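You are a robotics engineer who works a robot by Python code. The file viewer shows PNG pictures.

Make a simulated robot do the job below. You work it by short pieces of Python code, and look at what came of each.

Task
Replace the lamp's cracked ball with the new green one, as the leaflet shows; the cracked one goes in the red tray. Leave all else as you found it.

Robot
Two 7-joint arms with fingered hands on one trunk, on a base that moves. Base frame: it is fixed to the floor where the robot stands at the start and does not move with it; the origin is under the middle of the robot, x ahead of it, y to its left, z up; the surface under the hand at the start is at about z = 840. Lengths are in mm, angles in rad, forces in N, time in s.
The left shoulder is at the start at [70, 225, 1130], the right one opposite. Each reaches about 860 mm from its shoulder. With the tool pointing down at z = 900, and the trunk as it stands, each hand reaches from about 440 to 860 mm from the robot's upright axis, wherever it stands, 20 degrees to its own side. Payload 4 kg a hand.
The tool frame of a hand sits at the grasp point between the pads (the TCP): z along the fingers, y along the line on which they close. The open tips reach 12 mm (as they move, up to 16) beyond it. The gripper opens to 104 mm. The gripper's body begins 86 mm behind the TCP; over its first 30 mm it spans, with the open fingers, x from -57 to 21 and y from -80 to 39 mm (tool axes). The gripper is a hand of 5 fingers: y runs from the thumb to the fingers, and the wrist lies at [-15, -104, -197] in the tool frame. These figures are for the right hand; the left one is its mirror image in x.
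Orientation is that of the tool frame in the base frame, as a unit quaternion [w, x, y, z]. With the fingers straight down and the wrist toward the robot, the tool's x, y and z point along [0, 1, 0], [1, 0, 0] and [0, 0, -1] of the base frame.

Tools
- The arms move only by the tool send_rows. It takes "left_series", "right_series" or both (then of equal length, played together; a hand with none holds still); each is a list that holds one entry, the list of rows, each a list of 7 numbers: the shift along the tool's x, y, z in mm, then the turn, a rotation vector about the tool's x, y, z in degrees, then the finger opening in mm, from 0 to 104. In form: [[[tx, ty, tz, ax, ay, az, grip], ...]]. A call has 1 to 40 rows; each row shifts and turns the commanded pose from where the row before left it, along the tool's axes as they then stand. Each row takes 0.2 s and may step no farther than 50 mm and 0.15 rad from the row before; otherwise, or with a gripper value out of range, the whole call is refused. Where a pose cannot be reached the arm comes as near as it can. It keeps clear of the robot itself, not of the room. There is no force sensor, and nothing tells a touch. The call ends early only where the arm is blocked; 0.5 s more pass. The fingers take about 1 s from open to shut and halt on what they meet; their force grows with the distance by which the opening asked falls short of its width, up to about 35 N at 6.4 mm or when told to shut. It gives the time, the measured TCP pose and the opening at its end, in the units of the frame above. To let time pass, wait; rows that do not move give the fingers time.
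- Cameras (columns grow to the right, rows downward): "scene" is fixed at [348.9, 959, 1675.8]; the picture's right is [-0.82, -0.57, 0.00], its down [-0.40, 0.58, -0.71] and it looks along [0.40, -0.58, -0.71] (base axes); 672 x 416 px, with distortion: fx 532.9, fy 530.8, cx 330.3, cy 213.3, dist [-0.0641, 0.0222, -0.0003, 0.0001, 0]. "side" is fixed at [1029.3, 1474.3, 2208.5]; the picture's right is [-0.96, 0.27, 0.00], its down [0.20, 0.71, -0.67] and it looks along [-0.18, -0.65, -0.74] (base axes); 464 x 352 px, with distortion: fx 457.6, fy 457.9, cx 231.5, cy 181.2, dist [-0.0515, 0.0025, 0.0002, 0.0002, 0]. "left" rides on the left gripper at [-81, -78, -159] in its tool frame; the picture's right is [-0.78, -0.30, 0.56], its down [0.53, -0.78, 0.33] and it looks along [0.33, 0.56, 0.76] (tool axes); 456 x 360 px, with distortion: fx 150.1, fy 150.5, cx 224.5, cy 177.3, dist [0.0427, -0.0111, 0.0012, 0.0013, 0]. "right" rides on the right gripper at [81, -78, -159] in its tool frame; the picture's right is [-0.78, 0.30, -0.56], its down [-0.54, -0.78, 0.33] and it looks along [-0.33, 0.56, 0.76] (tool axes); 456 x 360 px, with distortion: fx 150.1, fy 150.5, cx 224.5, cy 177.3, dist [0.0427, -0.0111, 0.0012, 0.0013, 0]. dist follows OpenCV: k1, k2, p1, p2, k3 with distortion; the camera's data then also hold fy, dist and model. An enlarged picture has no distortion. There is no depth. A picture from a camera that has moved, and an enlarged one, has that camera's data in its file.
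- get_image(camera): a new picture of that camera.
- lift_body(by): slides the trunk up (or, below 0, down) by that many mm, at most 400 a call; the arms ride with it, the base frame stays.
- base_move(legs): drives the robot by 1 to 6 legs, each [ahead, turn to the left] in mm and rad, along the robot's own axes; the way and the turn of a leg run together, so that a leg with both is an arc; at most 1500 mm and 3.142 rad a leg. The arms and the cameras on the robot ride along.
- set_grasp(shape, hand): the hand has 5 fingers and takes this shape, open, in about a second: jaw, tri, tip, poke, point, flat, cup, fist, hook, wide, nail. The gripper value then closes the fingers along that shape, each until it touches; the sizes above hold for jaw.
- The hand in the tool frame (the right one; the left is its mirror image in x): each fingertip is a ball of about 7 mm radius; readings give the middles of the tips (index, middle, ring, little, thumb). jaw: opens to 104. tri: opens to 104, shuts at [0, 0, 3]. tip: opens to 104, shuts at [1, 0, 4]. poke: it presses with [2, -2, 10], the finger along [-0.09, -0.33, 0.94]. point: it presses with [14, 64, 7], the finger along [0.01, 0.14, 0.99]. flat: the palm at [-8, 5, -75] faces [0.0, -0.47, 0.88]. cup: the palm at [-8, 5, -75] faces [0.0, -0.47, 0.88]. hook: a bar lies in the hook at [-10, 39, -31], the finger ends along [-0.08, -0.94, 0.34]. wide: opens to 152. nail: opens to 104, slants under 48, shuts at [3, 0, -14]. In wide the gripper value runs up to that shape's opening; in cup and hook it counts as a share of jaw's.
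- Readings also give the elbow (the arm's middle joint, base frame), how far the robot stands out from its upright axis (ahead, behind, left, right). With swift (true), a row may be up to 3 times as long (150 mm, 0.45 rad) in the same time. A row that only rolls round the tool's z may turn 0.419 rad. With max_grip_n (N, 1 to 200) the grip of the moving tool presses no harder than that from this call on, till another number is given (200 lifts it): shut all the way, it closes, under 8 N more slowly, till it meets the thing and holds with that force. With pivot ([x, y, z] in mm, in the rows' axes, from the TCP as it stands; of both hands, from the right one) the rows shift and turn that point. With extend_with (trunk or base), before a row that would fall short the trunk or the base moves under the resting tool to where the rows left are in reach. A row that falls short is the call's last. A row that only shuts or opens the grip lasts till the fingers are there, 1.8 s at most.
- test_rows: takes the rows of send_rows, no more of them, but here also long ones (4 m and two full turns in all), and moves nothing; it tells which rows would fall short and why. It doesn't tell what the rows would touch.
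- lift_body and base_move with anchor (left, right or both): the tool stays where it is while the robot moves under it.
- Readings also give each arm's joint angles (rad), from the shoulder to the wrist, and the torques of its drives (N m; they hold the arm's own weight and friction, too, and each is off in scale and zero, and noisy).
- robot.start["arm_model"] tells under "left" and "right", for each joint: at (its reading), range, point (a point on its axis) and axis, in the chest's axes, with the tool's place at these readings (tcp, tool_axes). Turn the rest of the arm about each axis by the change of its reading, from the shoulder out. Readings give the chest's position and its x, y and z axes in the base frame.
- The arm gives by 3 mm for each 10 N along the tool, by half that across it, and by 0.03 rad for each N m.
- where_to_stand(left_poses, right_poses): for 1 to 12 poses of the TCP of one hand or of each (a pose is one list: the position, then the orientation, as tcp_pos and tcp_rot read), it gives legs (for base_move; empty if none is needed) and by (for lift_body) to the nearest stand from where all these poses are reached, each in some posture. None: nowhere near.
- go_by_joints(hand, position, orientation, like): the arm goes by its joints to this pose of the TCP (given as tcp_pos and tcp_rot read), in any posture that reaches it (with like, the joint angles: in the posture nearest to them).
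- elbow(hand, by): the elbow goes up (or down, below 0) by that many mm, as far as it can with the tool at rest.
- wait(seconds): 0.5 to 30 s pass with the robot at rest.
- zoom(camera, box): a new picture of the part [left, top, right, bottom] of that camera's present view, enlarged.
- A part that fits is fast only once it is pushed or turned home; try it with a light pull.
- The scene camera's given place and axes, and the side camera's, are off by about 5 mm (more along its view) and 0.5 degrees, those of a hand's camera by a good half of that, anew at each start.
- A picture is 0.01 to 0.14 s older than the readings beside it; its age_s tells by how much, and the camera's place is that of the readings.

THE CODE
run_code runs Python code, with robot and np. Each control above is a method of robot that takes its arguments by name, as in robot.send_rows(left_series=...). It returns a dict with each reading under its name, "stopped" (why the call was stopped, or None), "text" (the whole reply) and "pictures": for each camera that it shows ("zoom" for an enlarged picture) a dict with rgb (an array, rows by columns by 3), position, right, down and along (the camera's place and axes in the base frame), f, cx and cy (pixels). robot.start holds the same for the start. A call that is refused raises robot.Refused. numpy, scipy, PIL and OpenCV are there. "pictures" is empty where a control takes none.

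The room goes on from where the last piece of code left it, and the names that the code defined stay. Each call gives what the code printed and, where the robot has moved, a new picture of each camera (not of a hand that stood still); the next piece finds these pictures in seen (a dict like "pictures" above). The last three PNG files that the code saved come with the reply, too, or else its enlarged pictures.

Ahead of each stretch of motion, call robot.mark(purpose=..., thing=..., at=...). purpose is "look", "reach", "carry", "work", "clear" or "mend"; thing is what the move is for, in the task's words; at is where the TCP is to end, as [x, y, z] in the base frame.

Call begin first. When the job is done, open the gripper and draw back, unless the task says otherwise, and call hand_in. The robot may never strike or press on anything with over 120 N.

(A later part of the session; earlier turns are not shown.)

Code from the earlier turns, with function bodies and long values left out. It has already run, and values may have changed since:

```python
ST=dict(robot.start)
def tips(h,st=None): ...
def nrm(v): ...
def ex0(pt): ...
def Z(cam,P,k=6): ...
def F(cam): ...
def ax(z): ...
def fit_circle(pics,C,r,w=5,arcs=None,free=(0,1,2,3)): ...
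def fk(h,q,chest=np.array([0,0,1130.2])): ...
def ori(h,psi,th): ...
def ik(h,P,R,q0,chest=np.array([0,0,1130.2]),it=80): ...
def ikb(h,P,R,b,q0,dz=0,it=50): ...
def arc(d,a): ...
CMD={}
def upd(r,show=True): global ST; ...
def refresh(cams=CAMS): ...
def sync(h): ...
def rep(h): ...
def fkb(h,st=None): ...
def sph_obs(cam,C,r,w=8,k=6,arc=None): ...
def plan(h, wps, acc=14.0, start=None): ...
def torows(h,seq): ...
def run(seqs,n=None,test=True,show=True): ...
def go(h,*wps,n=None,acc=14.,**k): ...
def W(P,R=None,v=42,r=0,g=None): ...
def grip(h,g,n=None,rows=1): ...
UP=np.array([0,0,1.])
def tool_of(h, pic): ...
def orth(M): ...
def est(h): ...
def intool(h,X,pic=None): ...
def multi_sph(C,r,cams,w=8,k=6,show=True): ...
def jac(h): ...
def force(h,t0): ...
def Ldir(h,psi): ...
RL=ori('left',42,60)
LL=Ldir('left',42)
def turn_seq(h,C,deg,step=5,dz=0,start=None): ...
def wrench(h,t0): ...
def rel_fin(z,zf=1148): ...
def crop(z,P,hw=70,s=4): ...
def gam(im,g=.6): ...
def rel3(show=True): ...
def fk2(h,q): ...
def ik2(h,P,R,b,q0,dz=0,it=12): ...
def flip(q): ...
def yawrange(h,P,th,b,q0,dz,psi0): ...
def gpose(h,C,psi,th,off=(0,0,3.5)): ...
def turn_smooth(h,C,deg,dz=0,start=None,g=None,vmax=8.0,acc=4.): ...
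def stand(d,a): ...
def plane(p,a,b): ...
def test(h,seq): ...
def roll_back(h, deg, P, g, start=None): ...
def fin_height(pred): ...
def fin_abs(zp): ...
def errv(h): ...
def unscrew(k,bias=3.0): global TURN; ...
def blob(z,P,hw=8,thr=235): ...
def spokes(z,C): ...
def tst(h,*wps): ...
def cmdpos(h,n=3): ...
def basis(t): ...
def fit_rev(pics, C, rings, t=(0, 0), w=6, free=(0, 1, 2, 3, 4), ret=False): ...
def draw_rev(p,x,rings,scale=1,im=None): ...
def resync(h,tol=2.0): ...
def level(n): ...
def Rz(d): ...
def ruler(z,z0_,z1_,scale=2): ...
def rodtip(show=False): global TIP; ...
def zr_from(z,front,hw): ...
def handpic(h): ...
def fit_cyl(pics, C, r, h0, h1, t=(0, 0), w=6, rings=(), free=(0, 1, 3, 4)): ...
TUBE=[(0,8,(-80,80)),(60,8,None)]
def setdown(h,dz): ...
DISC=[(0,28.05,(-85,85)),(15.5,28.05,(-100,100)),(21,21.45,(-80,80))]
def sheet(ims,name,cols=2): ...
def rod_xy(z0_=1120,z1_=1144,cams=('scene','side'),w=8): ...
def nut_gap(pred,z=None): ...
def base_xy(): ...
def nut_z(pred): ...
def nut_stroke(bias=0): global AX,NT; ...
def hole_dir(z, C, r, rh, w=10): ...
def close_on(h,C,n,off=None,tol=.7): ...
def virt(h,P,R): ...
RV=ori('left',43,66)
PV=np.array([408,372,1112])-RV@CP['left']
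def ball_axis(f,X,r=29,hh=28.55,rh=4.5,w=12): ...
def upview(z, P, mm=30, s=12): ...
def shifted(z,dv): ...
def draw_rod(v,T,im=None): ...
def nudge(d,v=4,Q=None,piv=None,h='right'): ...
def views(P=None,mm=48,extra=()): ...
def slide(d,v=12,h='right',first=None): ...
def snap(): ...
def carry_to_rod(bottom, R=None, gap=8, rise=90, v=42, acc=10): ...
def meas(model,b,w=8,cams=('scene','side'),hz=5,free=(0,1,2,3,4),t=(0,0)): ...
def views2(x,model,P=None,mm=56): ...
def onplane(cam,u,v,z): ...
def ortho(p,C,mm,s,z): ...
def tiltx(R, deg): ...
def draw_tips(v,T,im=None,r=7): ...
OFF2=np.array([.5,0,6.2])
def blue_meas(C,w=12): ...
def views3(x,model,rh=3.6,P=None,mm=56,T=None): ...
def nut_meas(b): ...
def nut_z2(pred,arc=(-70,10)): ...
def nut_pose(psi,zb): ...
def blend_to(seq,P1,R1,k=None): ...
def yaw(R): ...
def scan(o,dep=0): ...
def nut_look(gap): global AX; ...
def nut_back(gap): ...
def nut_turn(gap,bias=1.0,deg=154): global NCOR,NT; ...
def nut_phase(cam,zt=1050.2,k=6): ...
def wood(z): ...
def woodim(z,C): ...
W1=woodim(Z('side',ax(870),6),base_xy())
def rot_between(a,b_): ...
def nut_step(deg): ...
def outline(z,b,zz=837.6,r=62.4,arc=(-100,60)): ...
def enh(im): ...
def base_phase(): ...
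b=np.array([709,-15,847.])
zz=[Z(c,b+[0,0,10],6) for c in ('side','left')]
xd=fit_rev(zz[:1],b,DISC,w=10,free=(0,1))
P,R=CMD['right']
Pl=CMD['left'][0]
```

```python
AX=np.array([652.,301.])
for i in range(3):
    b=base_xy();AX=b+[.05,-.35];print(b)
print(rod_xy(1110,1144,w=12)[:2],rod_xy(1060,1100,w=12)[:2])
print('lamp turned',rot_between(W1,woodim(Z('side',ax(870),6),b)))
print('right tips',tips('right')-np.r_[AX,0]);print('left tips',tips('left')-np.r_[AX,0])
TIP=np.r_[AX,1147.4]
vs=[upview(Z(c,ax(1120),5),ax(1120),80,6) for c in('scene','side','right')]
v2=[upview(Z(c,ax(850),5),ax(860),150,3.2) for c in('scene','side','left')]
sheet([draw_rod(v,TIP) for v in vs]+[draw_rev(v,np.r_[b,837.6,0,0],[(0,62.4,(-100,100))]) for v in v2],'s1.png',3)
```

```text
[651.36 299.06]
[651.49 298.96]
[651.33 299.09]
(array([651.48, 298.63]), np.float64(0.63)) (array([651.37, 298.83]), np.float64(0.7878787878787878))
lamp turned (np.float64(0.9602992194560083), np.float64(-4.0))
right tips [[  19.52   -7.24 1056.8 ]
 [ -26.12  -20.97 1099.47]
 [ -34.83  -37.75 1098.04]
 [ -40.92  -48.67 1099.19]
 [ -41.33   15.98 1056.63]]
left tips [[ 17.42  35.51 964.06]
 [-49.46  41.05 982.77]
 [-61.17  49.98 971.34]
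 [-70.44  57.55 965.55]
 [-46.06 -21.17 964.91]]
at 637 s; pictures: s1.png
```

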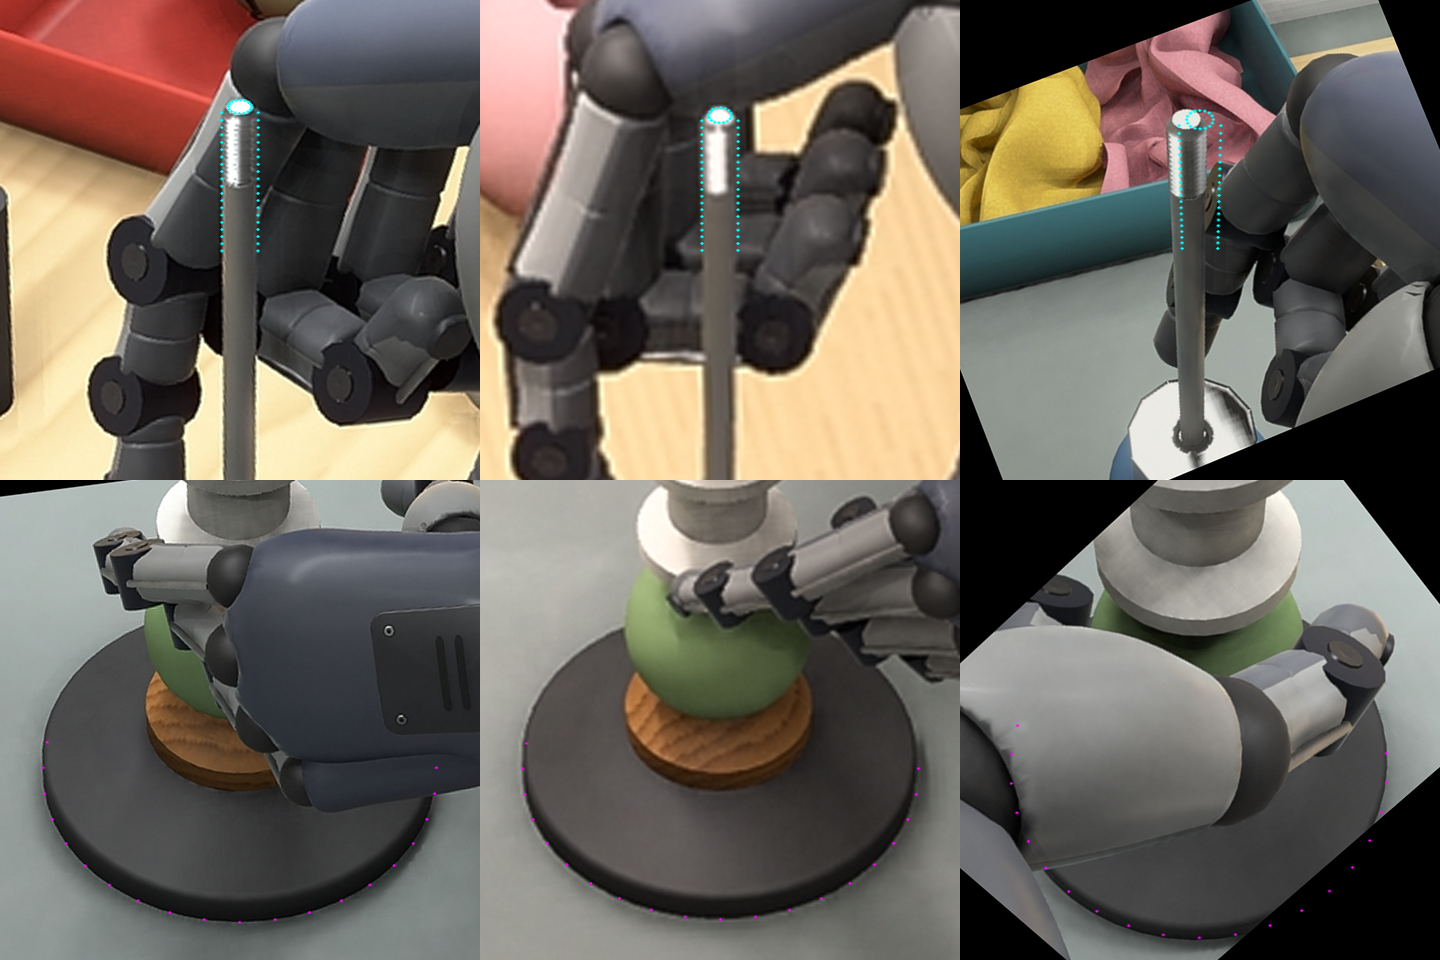

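```python
AX=np.array([651.45,298.7]);TIP=np.r_[AX,1147.4]
P,R=CMD['right'];Pl=CMD['left'][0]
PV2=PV+[10,-4.5,0]
CD=np.array([707.6,-12.8,856.8]);Rg=tiltx(ori('right',10,28),1.5);Pg=CD-Rg@OFF2
robot.mark(purpose='reach',thing='white disc',at=list(Pg))
sr=plan('right',[W(P+[0,-48,26],R,v=18,r=24,g=50),W(Pg-Rg[:,2]*75,Rg,v=42,r=35,g=78),W(Pg+UP*16,Rg,v=14,r=5),W(Pg+UP*4,Rg,v=6)],acc=12)
sl=plan('left',[W(Pl+LL*45+UP*3,RL,v=12,r=20,g=70),W(PV2,RV,v=14,g=30)],acc=6)
run({'right':sr,'left':sl},n=10)
refresh()
b=np.array([707.6,-12.8,846.5])
zz=[Z(c,b+[0,0,10],6) for c in ('scene','side')];xd=fit_rev(zz,b,DISC,w=10,free=(0,1,2));print('disc',xd[:3],fit_rev.q)
T=tips('right')[[0,4]]+Rg[:,2]*2;print(T,'pinch',est('right')+Rg@OFF2)
vs=[upview(Z(c,CD,5),CD,120,4.6) for c in('scene','side','left')]
sheet([draw_tips(v,T,draw_rev(v,xd,DISC)) for v in vs],'s1.png',3)
print(base_xy(),rod_xy(1110,1144,w=10)[:2],'gap',nut_z(-.5)[0])
```

```text
right t=641.4 P[709.8 -16.2 867.9] open 79.4 err [ 1.75 -0.07  1.86] rot [-0.13  0.31  0.41] q [ 1.36  1.35 -2.12  1.96  0.04 -0.41  2.2 ] chest z 1256.1
left t=641.4 P[551.3 337.7 971.1] open 29.2 err [-0.34 -0.86 -2.23] rot [0.07 0.18 0.04] q [ 0.04  0.44 -0.35  2.05  0.61 -0.67  1.14] chest z 1256.1
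disc [707.4  -14.08 846.29] 0.5673758865248227
[[755.16  -5.09 863.5 ]
 [662.63 -22.16 862.12]] pinch [709.42 -13.57 861.89]
[651.49 298.96] (array([651.22, 299.12]), np.float64(0.63)) gap -0.6744860832857498
at 641 s; pictures: scene, right, left, side, s1.png
```

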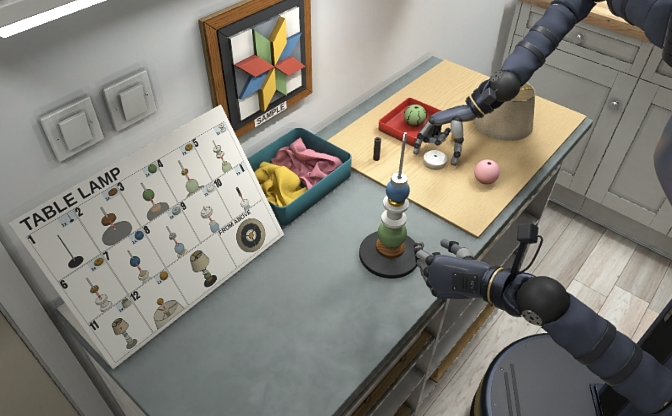

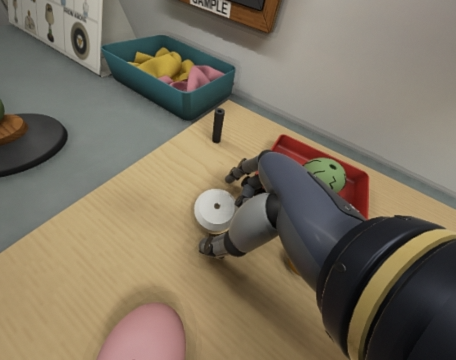

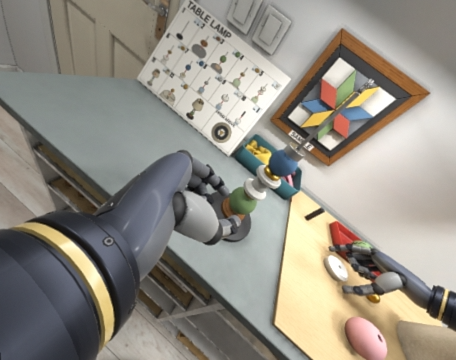

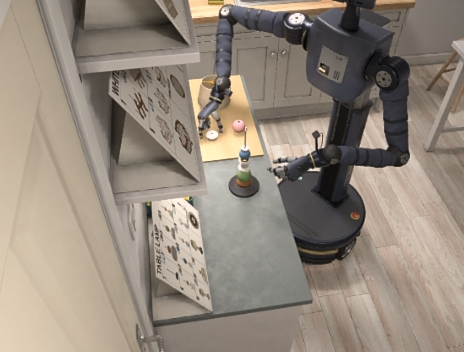

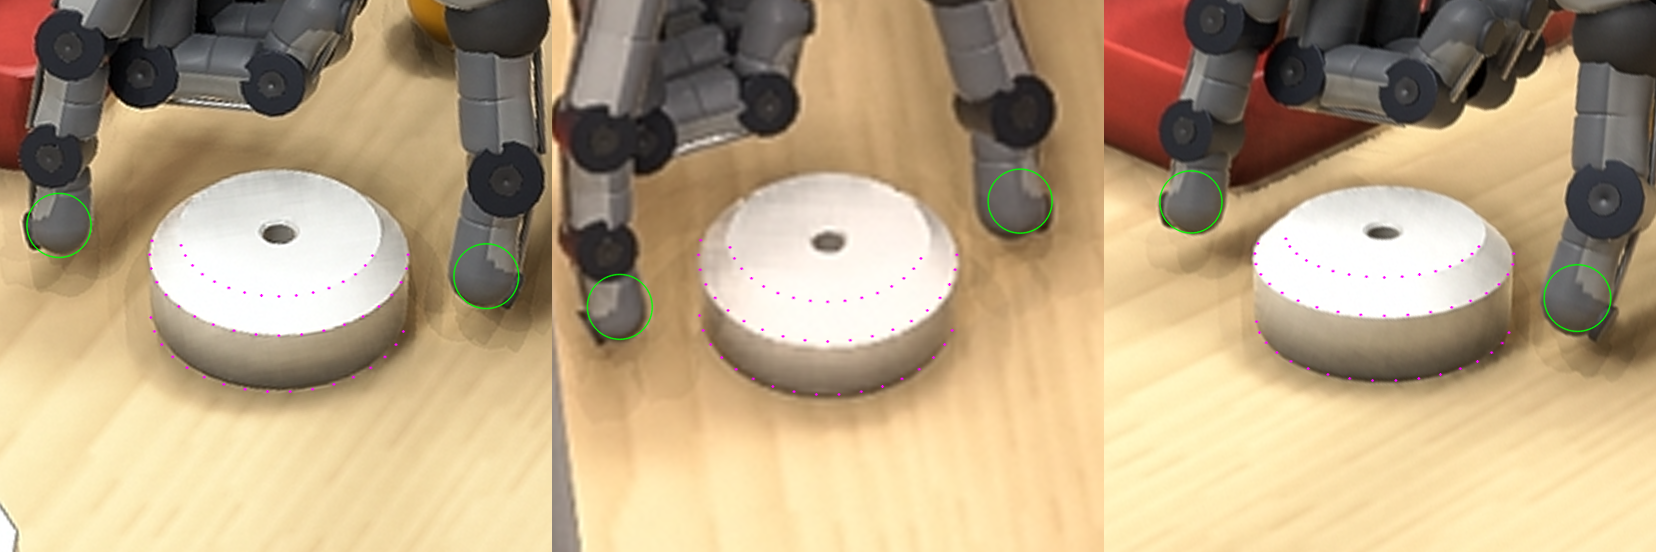

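```python
P,R=CMD['right'];d=np.array([-2.0,-.2,-5.8])
run({'right':[(P+d*.35,R,78),(P+d*.75,R,78),(P+d,R,78),(P+d,R,0)]},n=10,test=False)
refresh();print(ST['right_fingertips'])
zz=[Z(c,b+[0,0,10],6) for c in ('scene','side')];xd=fit_rev(zz,xd[:3],DISC,w=8);print(xd[:3],np.degrees(xd[3:]),fit_rev.q)
T=tips('right')[[0,4]]+Rg[:,2]*2;print(T,'pinch',est('right')+Rg@OFF2)
vs=[upview(Z(c,CD,6),CD,90,6) for c in('scene','side','left')]
sheet([draw_tips(v,T,draw_rev(v,xd,DISC)) for v in vs],'s1.png',3)
```

```text
right t=644.5 P[707.1 -16.8 861. ] open 48.9 err [ 1.05 -0.47  0.76] rot [-0.25  0.56  0.39] q [ 1.33  1.34 -2.1   1.95  0.01 -0.41  2.23] chest z 1256.1
[[0.1, 29.2, 4.0], [-8.2, -4.6, -52.6], [-24.5, -7.4, -60.1], [-35.6, -7.6, -65.5], [2.7, -35.5, 2.6]]
[703.42 -14.01 845.14] [ 1.59 -2.  ] 0.6304347826086957
[[735.4   -8.67 856.21]
 [671.44 -18.72 857.64]] pinch [706.68 -13.9  855.75]
at 645 s; pictures: scene, right, side, s1.png
```

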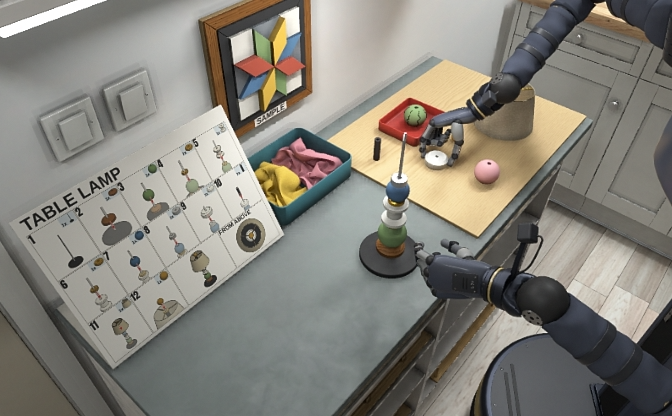

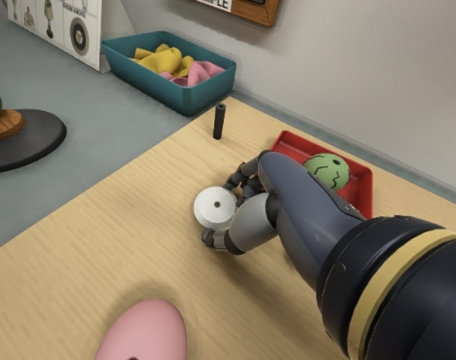

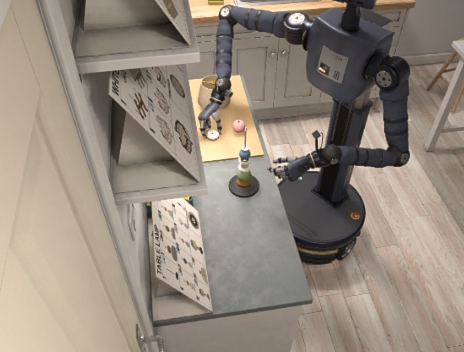

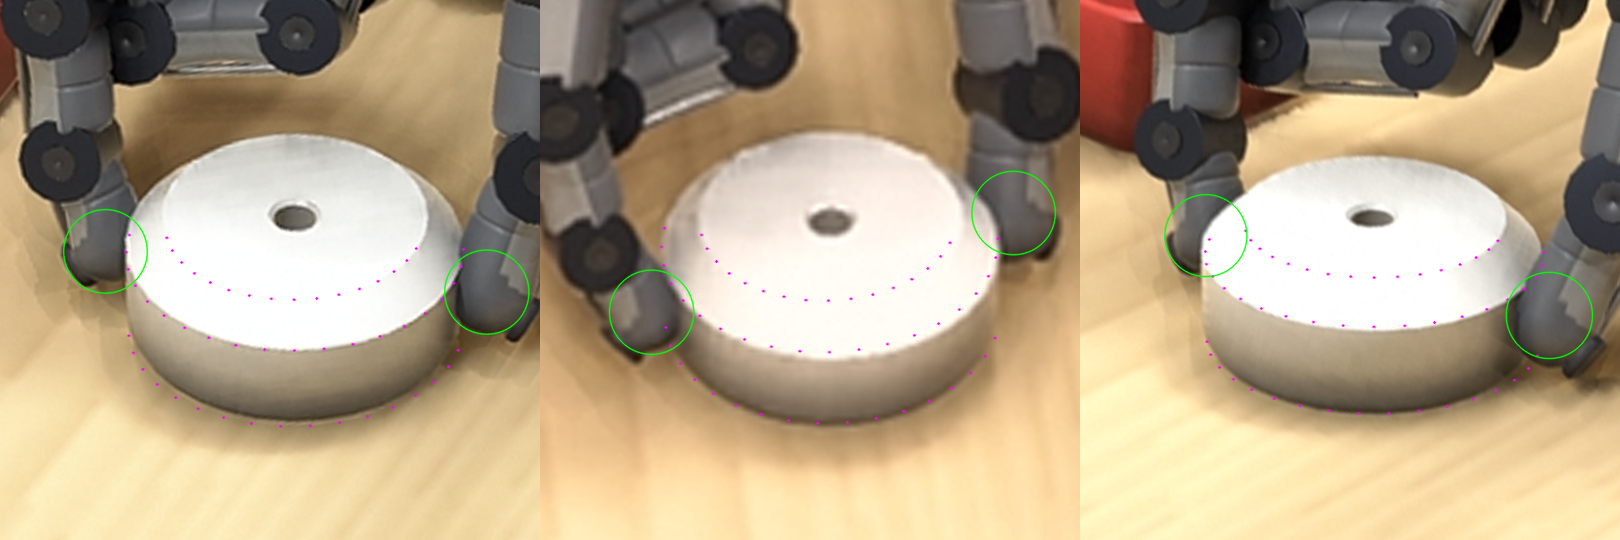

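```python
AX=np.array([651.35,298.85]);TIP=np.r_[AX,1147.4]
robot.mark(purpose='carry',thing='white disc',at=[654,297,1065])
b=carry_to_rod([703.5,-13.6,846.3],gap=8,v=42,acc=10)
print(b-TIP,ST['right_fingertips'])
x=meas(DISC,b,w=14,hz=10);x=meas(DISC,x[:3],w=6,hz=10,t=x[3:])
zl=Z('left',x[:3]+[0,0,5],5);DL=[(0.3,27.6,None),(0,4,None),(15.5,28.05,(-85,0))]
xl=fit_rev([zl],x[:3]+[-1,0,1],DL,t=x[3:],w=10);print('left',xl[:3]-TIP,np.degrees(xl[3:]),fit_rev.q)
vs=views3(x,DISC,rh=4,mm=76)
```

```text
right t=648.4 P[ 652.   296.3 1169.5] open 47.3 err [-1.48  0.07 -0.59] rot [-0.2   0.23  0.39] q [ 1.95  0.55 -1.78  1.9   1.1  -1.14  2.  ] chest z 1258.9
[-3.15  2.05  8.57] [[0.1, 29.2, 4.0], [-8.5, -1.5, -59.4], [-24.9, -3.9, -64.7], [-37.6, -4.5, -70.1], [1.1, -35.0, 3.0]]
part [-1.42  2.37 10.  ] tilt [-0.48  2.  ] q 0.81
part [-1.35  2.48 10.32] tilt [-0.6  2.3] q 0.79
left [-9.49  3.9   9.06] [-2.36  3.97] 0.5798319327731093
at 648 s; pictures: scene, right, side, s1.png
```

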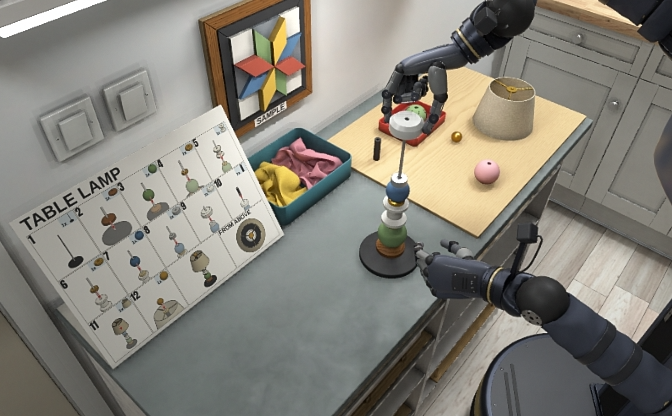

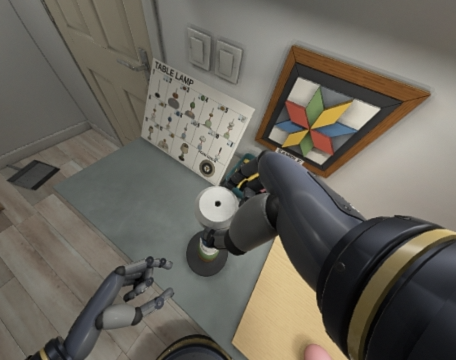

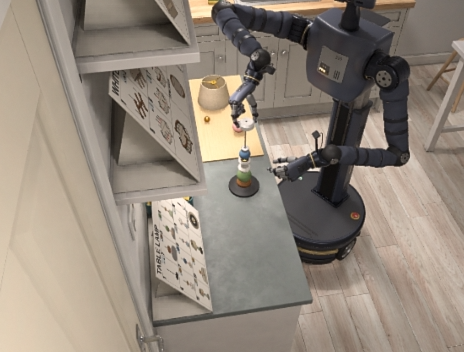

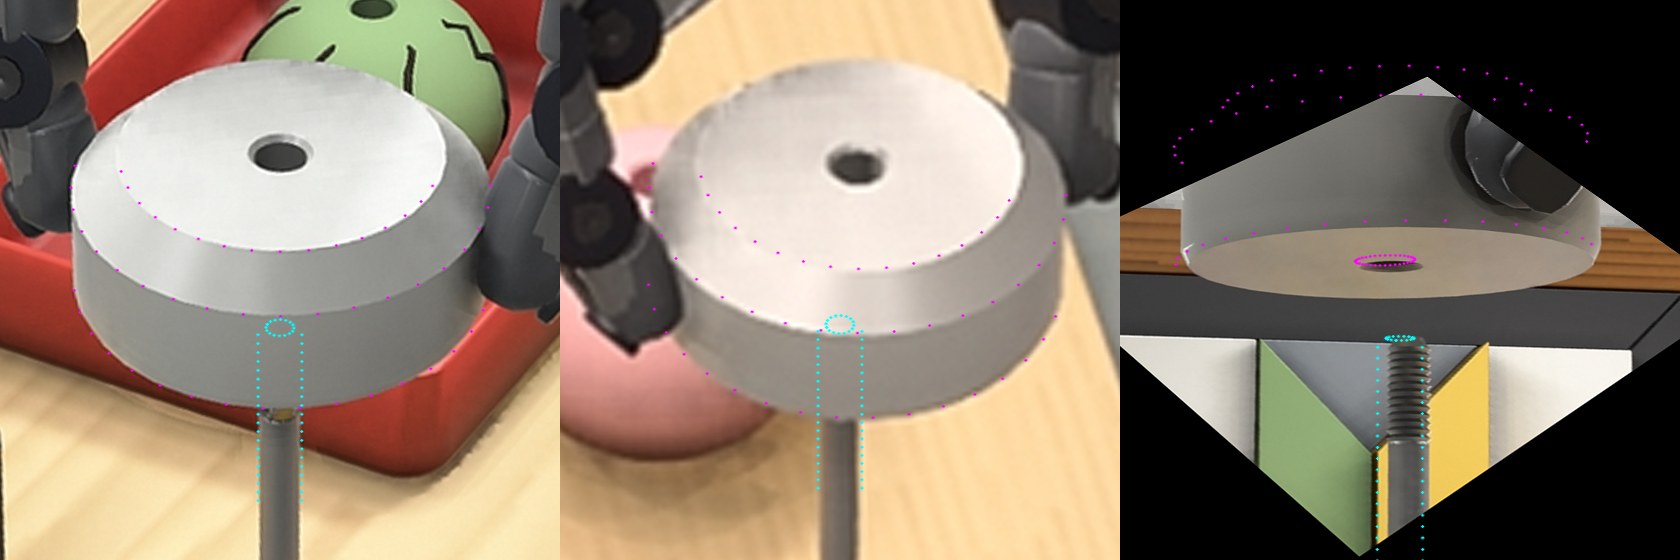

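```python
DISC2=[(0.8,28.05,(-85,85)),(15.5,28.05,(-100,100)),(21,21.7,None),(21,4.3,None)]
x=meas(DISC2,x[:3],w=6,hz=10,free=(0,1,2));x2=meas(DISC2,x[:3],w=5,hz=10)
nudge([1.4,-2.0,-6.5])
refresh();x=meas(DISC2,TIP+[0,0,3],w=8,hz=10,free=(0,1,2));vs=views3(x,DISC2,rh=4,mm=76)
```

```text
part [-1.66  3.69 10.  ] tilt [0. 0.] q 0.55
part [-1.39  2.85 10.43] tilt [-0.68  1.9 ] q 0.68
  err [-0.03  0.49  0.08]
part [ 1.35 -0.07  2.88] tilt [0. 0.] q 0.56
at 649 s; pictures: scene, right, side, s1.png
```

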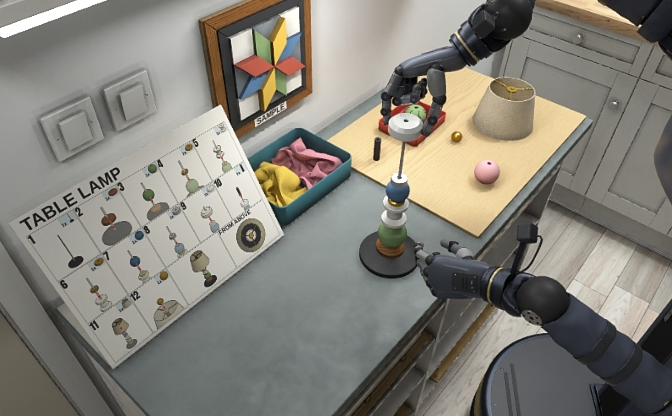

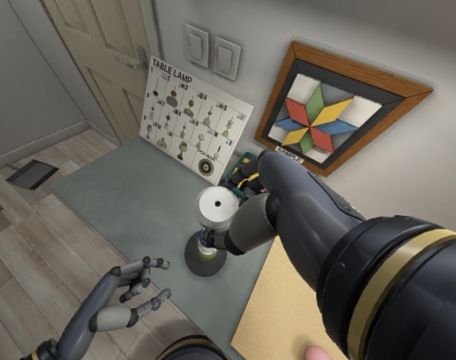

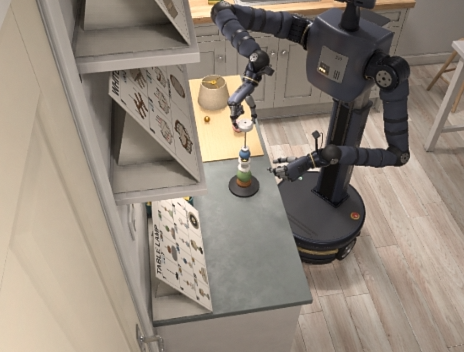

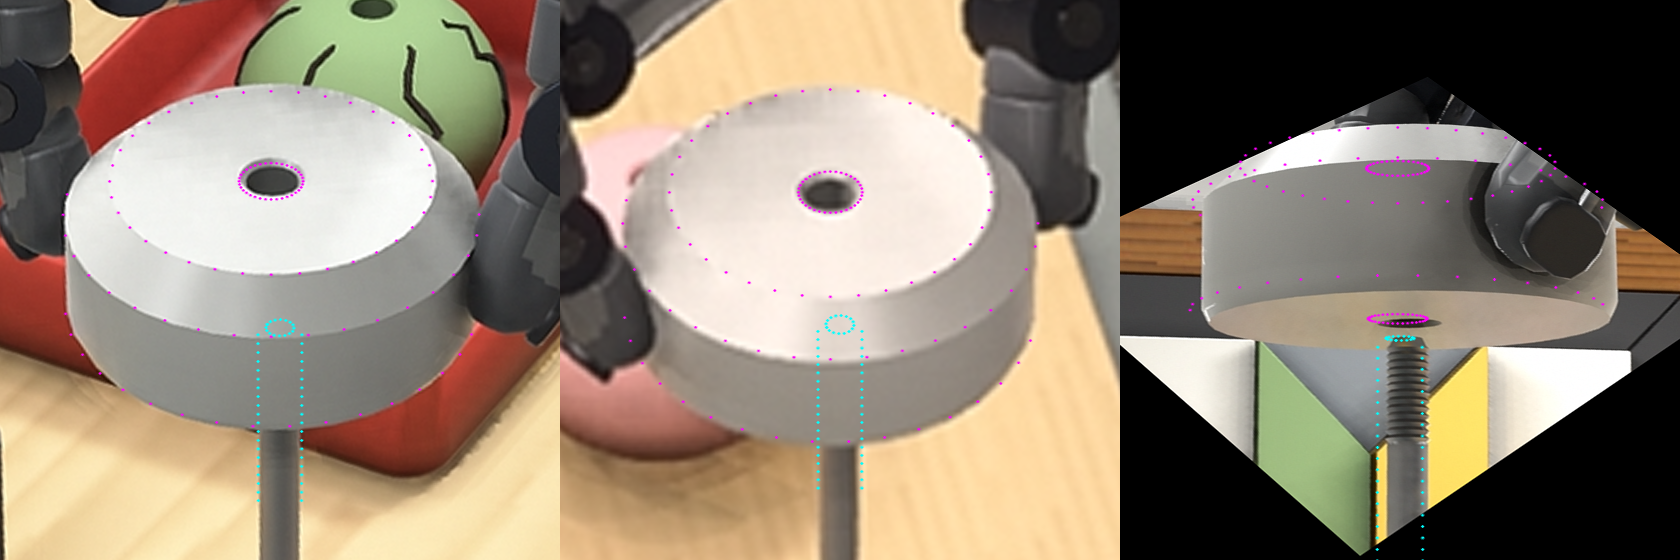

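```python
P,R=CMD['right'];t0=np.array(ST['right_joint torques']);d=np.array([-1.1,.2,0])
go('right',W(P+d+[0,0,-1.5],R,v=2,r=.7),W(P+d+[0,0,-26],R,v=4),acc=4,show=False)
print(errv('right'),force('right',t0)[0])
refresh();x=meas(DISC2,TIP+[0,0,-23],w=8,hz=10,free=(0,1,2));print(rod_xy(1060,1090,w=10)[0]-AX,base_xy());vs=views3(x,DISC2,rh=4,mm=76,P=TIP-[0,0,12])
```

```text
[-1.41  0.01  0.9 ] [ 0.37  1.19 -0.27]
part [ -0.73   0.43 -23.03] tilt [0. 0.] q 0.61
[ 0.05 -0.07] [651.39 299.  ]
at 651 s; pictures: scene, right, side, s1.png
```

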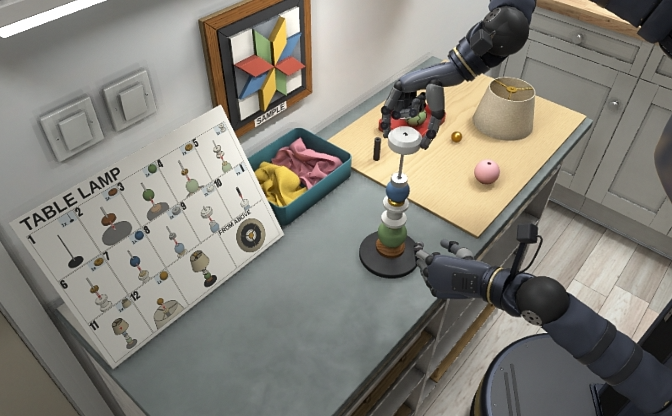

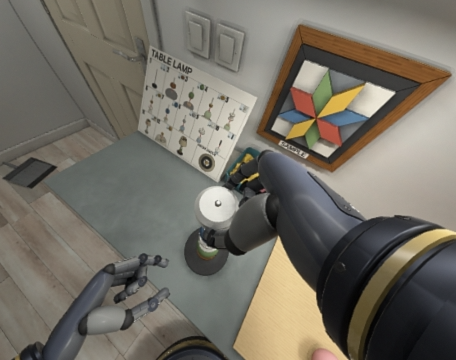

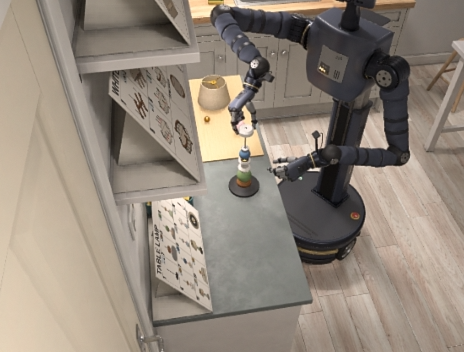

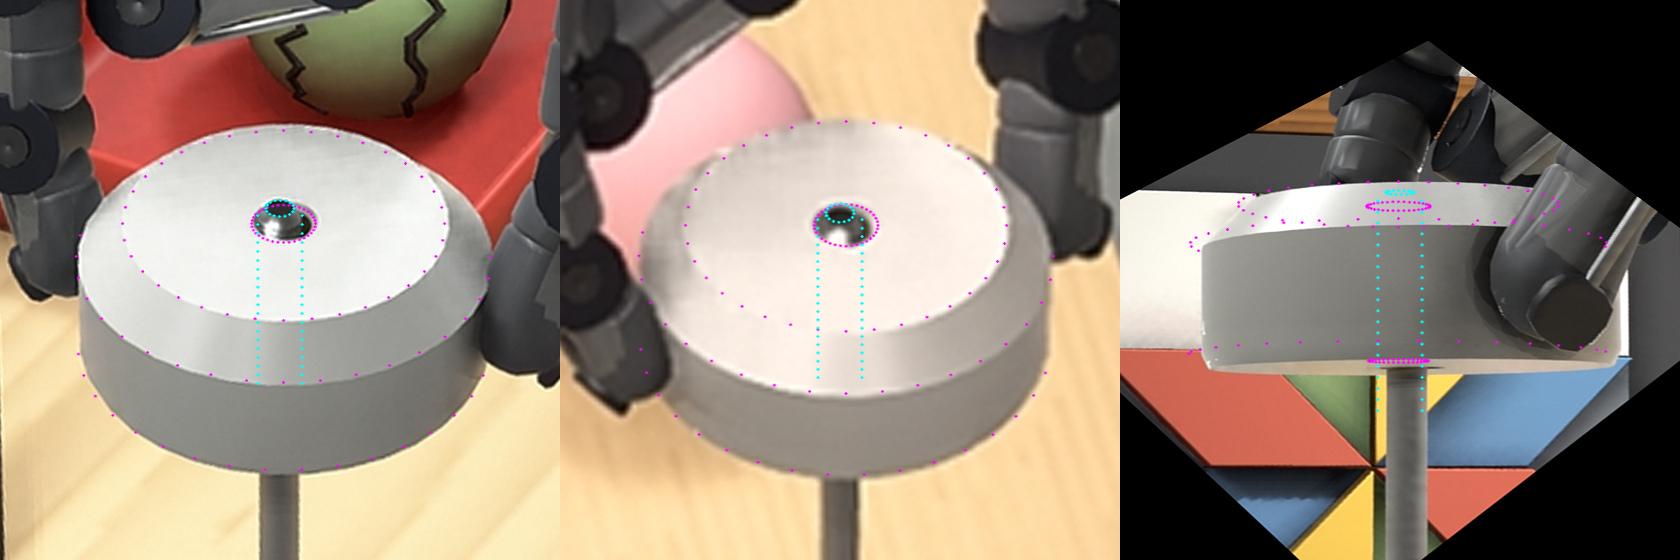

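```python
P,R=CMD['right'];t0=np.array(ST['right_joint torques']);d=np.array([.6,-.3,0])
go('right',W(P+d+[0,0,-67],R,v=13,r=3),W(P+d+[0,0,-74],R,v=3),acc=5,show=False)
print(errv('right'),force('right',t0)[0])
refresh();x=meas(DISC2,ax(1050.3),w=8,hz=10,free=(0,1,2));print(x[2],rod_xy(1110,1144,w=10)[0]-AX,base_xy())
b=np.array([830.5,57.8,847.])
zz=[Z(c,b+[0,0,30],6) for c in('scene','left')]
xt=fit_cyl(zz[:1],b,8,6,54,rings=TUBE,w=8,free=(0,1));print(xt,fit_cyl.q)
vs=[upview(Z(c,ax(1055),6),ax(1055),80,7) for c in('scene','left')]+[draw_rev(upview(zz[0],b+[0,0,30],80,7),xt,TUBE)]
sheet([v['rgb'] if isinstance(v,dict) else v for v in vs],'s1.png',3)
```

```text
[-0.25 -0.4   0.4 ] [-2.07 -6.14  3.32]
part [  0.64  -0.16 -96.7 ] tilt [0. 0.] q 0.68
1050.7029619414752 [ 0.05 -0.02] [651.39 299.  ]
[831.1   56.48 847.     0.     0.  ] 0.8240740740740741
at 654 s; pictures: scene, right, side, s1.png
```

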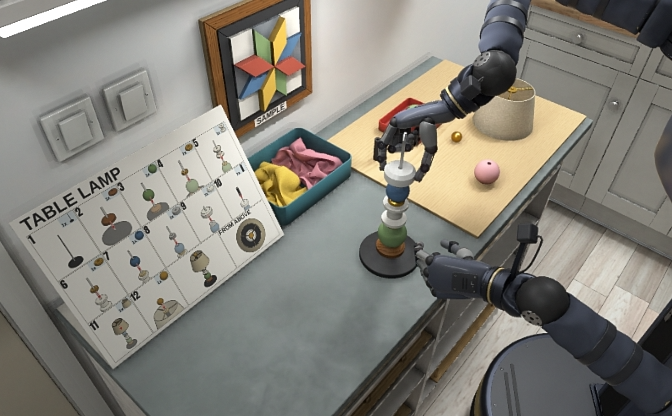

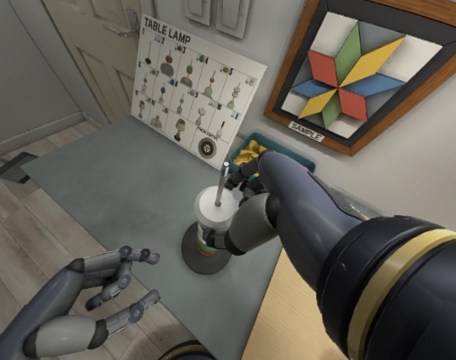

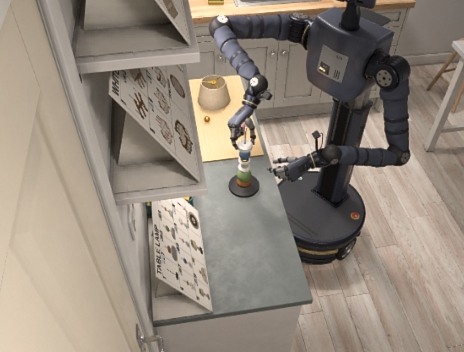

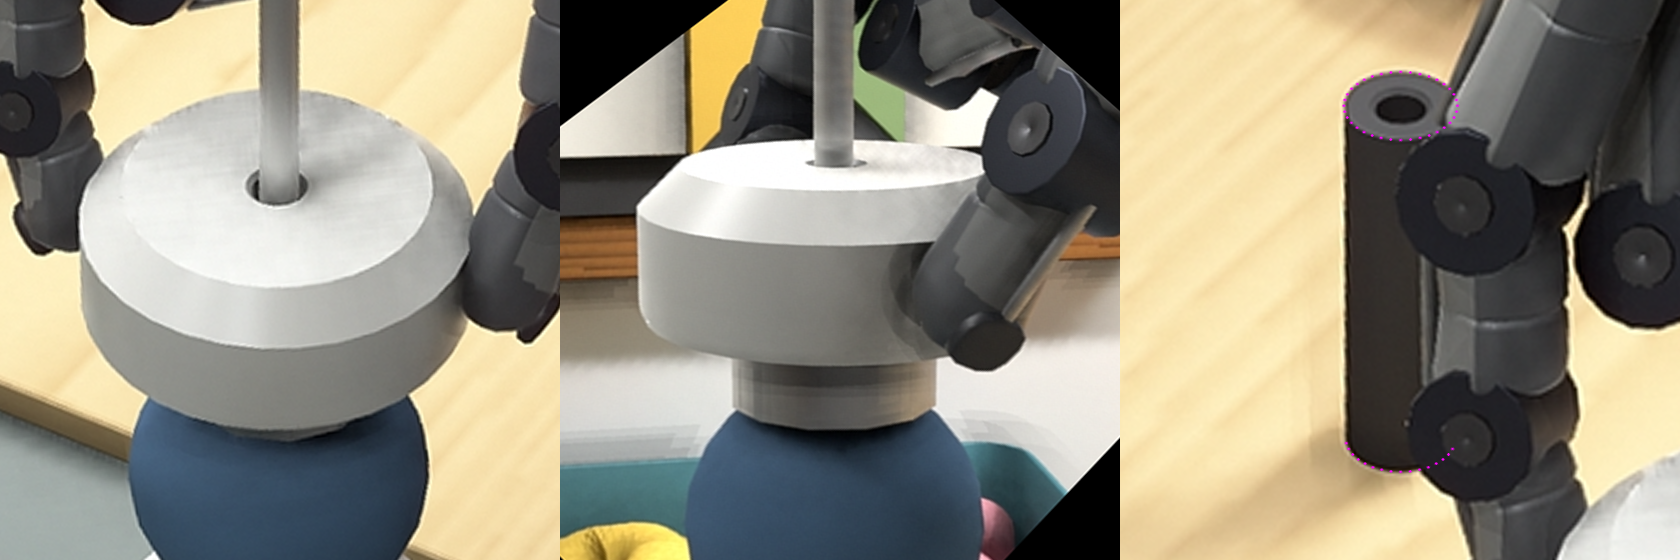

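```python
resync('right')
P,R=CMD['right']
robot.mark(purpose='clear',thing='white disc',at=list(P+Ldir('right',10)*50+UP*15))
run({'right':[(P,R,78)]},test=False,show=False)
CT_=np.array([830.9,57.0,888.]);Rg=tiltx(ori('right',10,20),1.5);OFF3=OFF2+[0,-1.2,0];Pg=CT_-Rg@OFF3
robot.mark(purpose='reach',thing='black tube',at=list(Pg))
go('right',W(P+Ldir('right',10)*56+UP*10,R,v=20,r=24,g=78),W(Pg-Rg[:,2]*85,Rg,v=42,r=35,g=38),W(Pg-Rg[:,2]*10,Rg,v=14,r=4),W(Pg,Rg,v=6),acc=12,n=7)
refresh()
zz=[Z(c,b+[0,0,30],6) for c in('scene','right')]
xt=fit_cyl(zz[:1],b,8,6,54,rings=TUBE,w=8,free=(0,1));print(xt,fit_cyl.q)
xt2=fit_cyl(zz,b,8,6,54,rings=TUBE,w=12,free=(0,1,2));print(xt2,fit_cyl.q)
T=tips('right')[[0,4]]+Rg[:,2]*2;print(T,'pinch',est('right')+Rg@OFF3)
vs=[upview(Z(c,CT_,6),CT_-[0,0,8],90,6) for c in('scene','left','right')]
sheet([draw_tips(v,T,draw_rev(v,xt,TUBE)) for v in vs],'s1.png',3)
```

```text
right t=659.4 P[833.2  55.1 894.1] open 37.2 err [0.81 0.47 0.42] rot [0.14 0.16 0.48] q [ 1.53  1.   -2.1   1.57  0.74 -0.45  1.66] chest z 1256.5
[831.11  56.48 847.     0.     0.  ] 0.9708029197080292
[829.93  58.63 848.83   0.     0.  ] 0.9622641509433962
[[858.74  62.42 888.64]
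 [805.86  51.85 888.87]] pinch [831.2   57.22 888.56]
at 659 s; pictures: scene, right, side, s1.png
```

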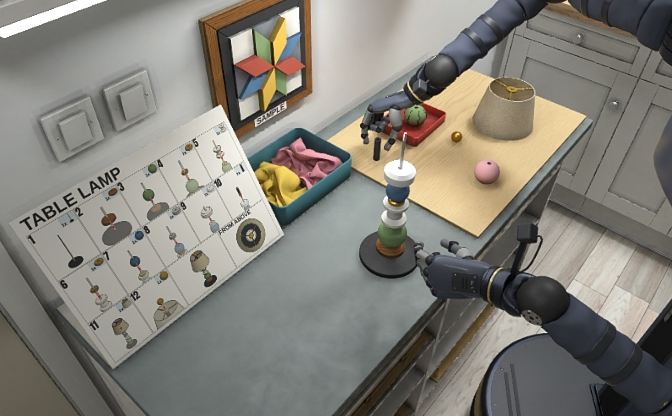

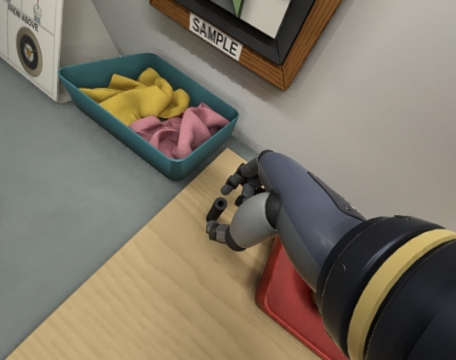

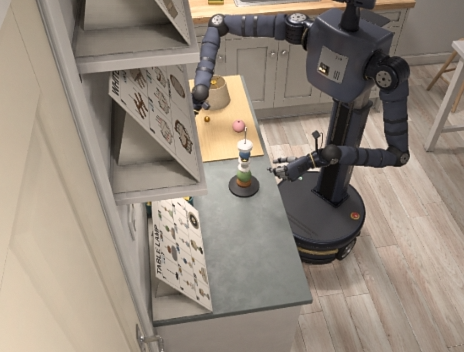

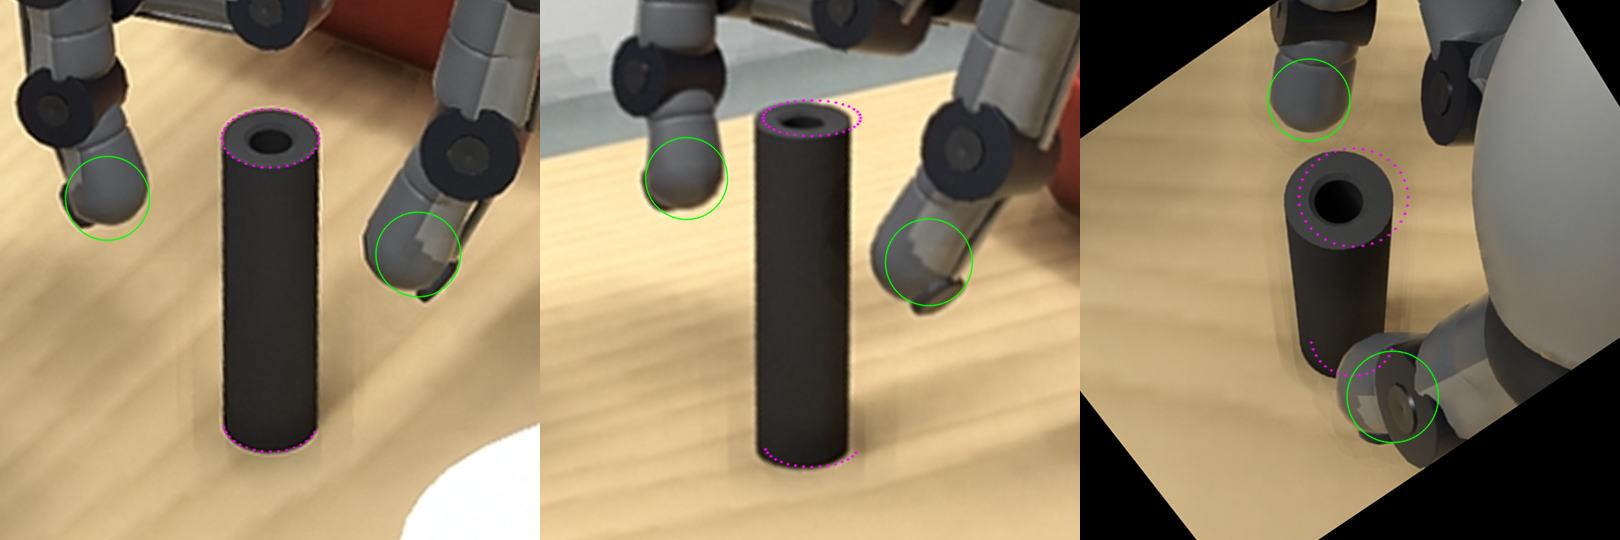

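```python
P,R=CMD['right'];d=np.array([-.9,1.3,0])
run({'right':[(P+d,R,38),(P+d,R,38),(P+d,R,0)]},n=8,test=False)
refresh();print(ST['right_fingertips'])
zz=[Z(c,b+[0,0,30],6) for c in('scene','right','left')]
xt=fit_cyl(zz,xt2[:3],8,6,54,rings=TUBE,w=10,free=(0,1,2,3,4));print(xt[:3],np.degrees(xt[3:]),fit_cyl.q)
vs=[upview(Z(c,CT_,6),CT_-[0,0,8],90,6) for c in('scene','left','right')]
sheet([draw_rev(v,xt,TUBE) for v in vs],'s1.png',3)
```

```text
right t=661.8 P[832.7  55.4 893.6] open 10.0 err [ 1.21 -0.53 -0.08] rot [0.14 0.16 0.48] q [ 1.53  1.   -2.1   1.57  0.73 -0.45  1.67] chest z 1256.4
[[0.5, 11.1, 4.8], [-9.2, -3.3, -53.3], [-25.2, -6.9, -60.7], [-36.5, -6.3, -67.6], [0.0, -15.0, 3.1]]
[831.58  57.59 848.42] [0.75 0.77] 0.6424870466321243
at 662 s; pictures: scene, right, side, s1.png
```

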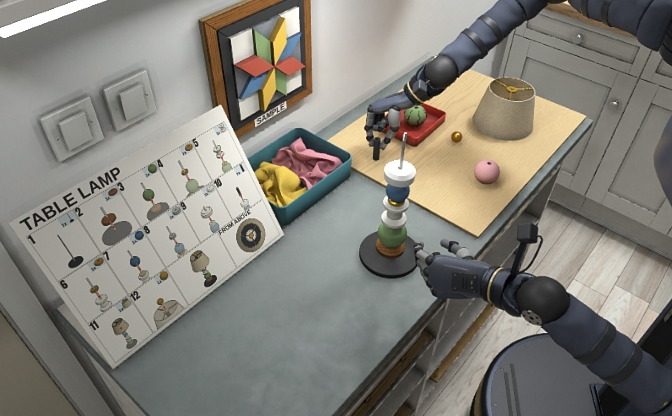

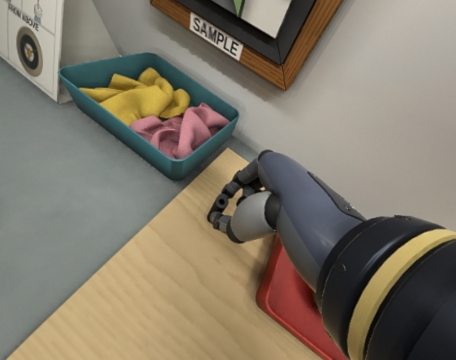

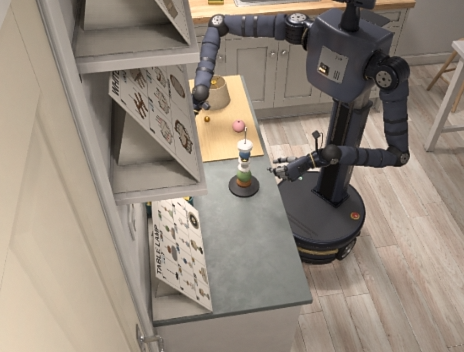

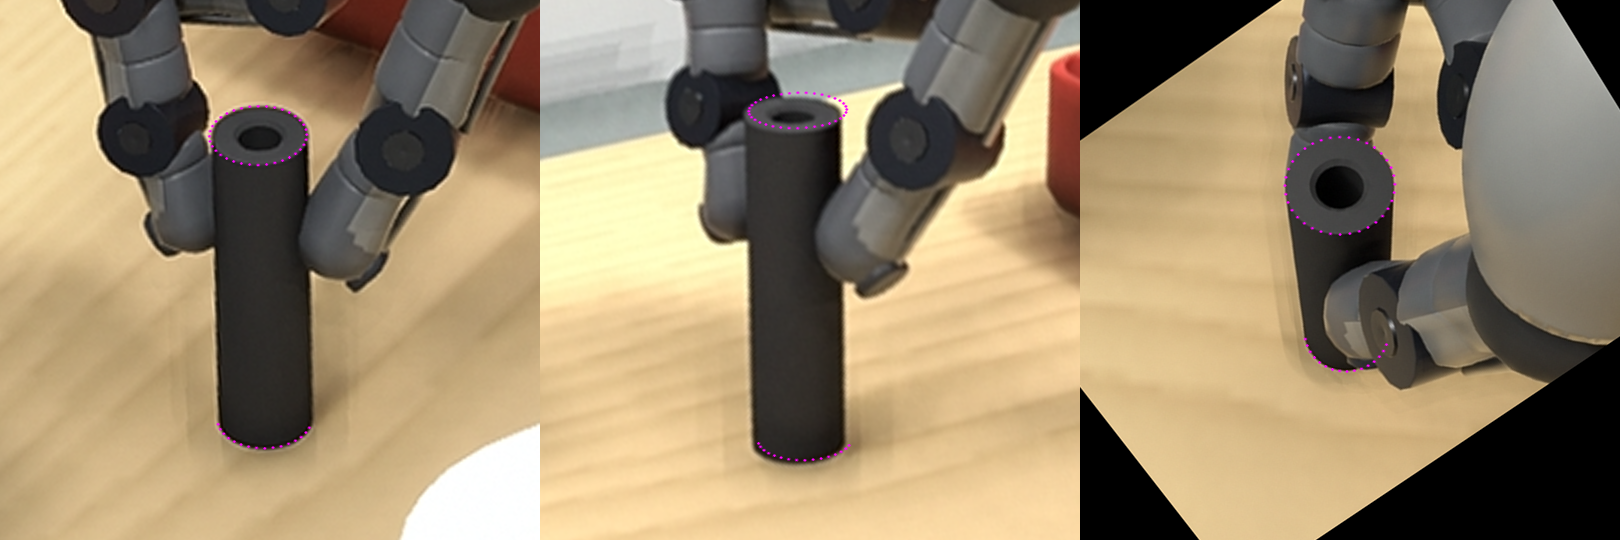

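```python
robot.mark(purpose='carry',thing='black tube',at=[653,297,1118])
b=carry_to_rod([831.6,57.6,848.0],gap=8,v=42,acc=10)
print(b-TIP,ST['right_fingertips'])
def tube_meas(b,w=12,t=(0,0)):
    zz=[Z(c,b+[0,0,30],6) for c in('scene','side')]
    xt=fit_cyl(zz,b,8,4,24,rings=TUBE,w=w,t=t,free=(0,1,2,3,4));xt=fit_cyl(zz,xt[:3],8,4,24,rings=TUBE,w=5,t=xt[3:],free=(0,1,2,3,4));print('tube',xt[:3]-TIP,np.degrees(xt[3:]),fit_cyl.q);return xt
x=tube_meas(b)
vs=[upview(Z(c,TIP+[0,0,25],6),TIP+[0,0,30],90,6) for c in('scene','side')]+[upview(Z('left',TIP+[0,0,8],6),TIP+[0,0,8],54,10)]
sheet([draw_rod(v,TIP,draw_rev(v,x,TUBE)) for v in vs],'s1.png',3)
```

```text
right t=665.6 P[ 650.4  297.2 1202.5] open 9.1 err [-0.45  0.07  1.59] rot [0.14 0.16 0.48] q [ 2.13  0.45 -1.88  1.81  1.31 -1.17  1.89] chest z 1260.7
[-1.58  1.62  8.48] [[0.5, 11.1, 4.8], [-7.8, -1.9, -57.5], [-24.9, -3.2, -66.1], [-36.9, -5.0, -70.1], [0.0, -15.0, 3.1]]
tube [-1.89  1.44  7.88] [0.46 0.4 ] 0.9014598540145985
at 666 s; pictures: scene, right, side, s1.png
```

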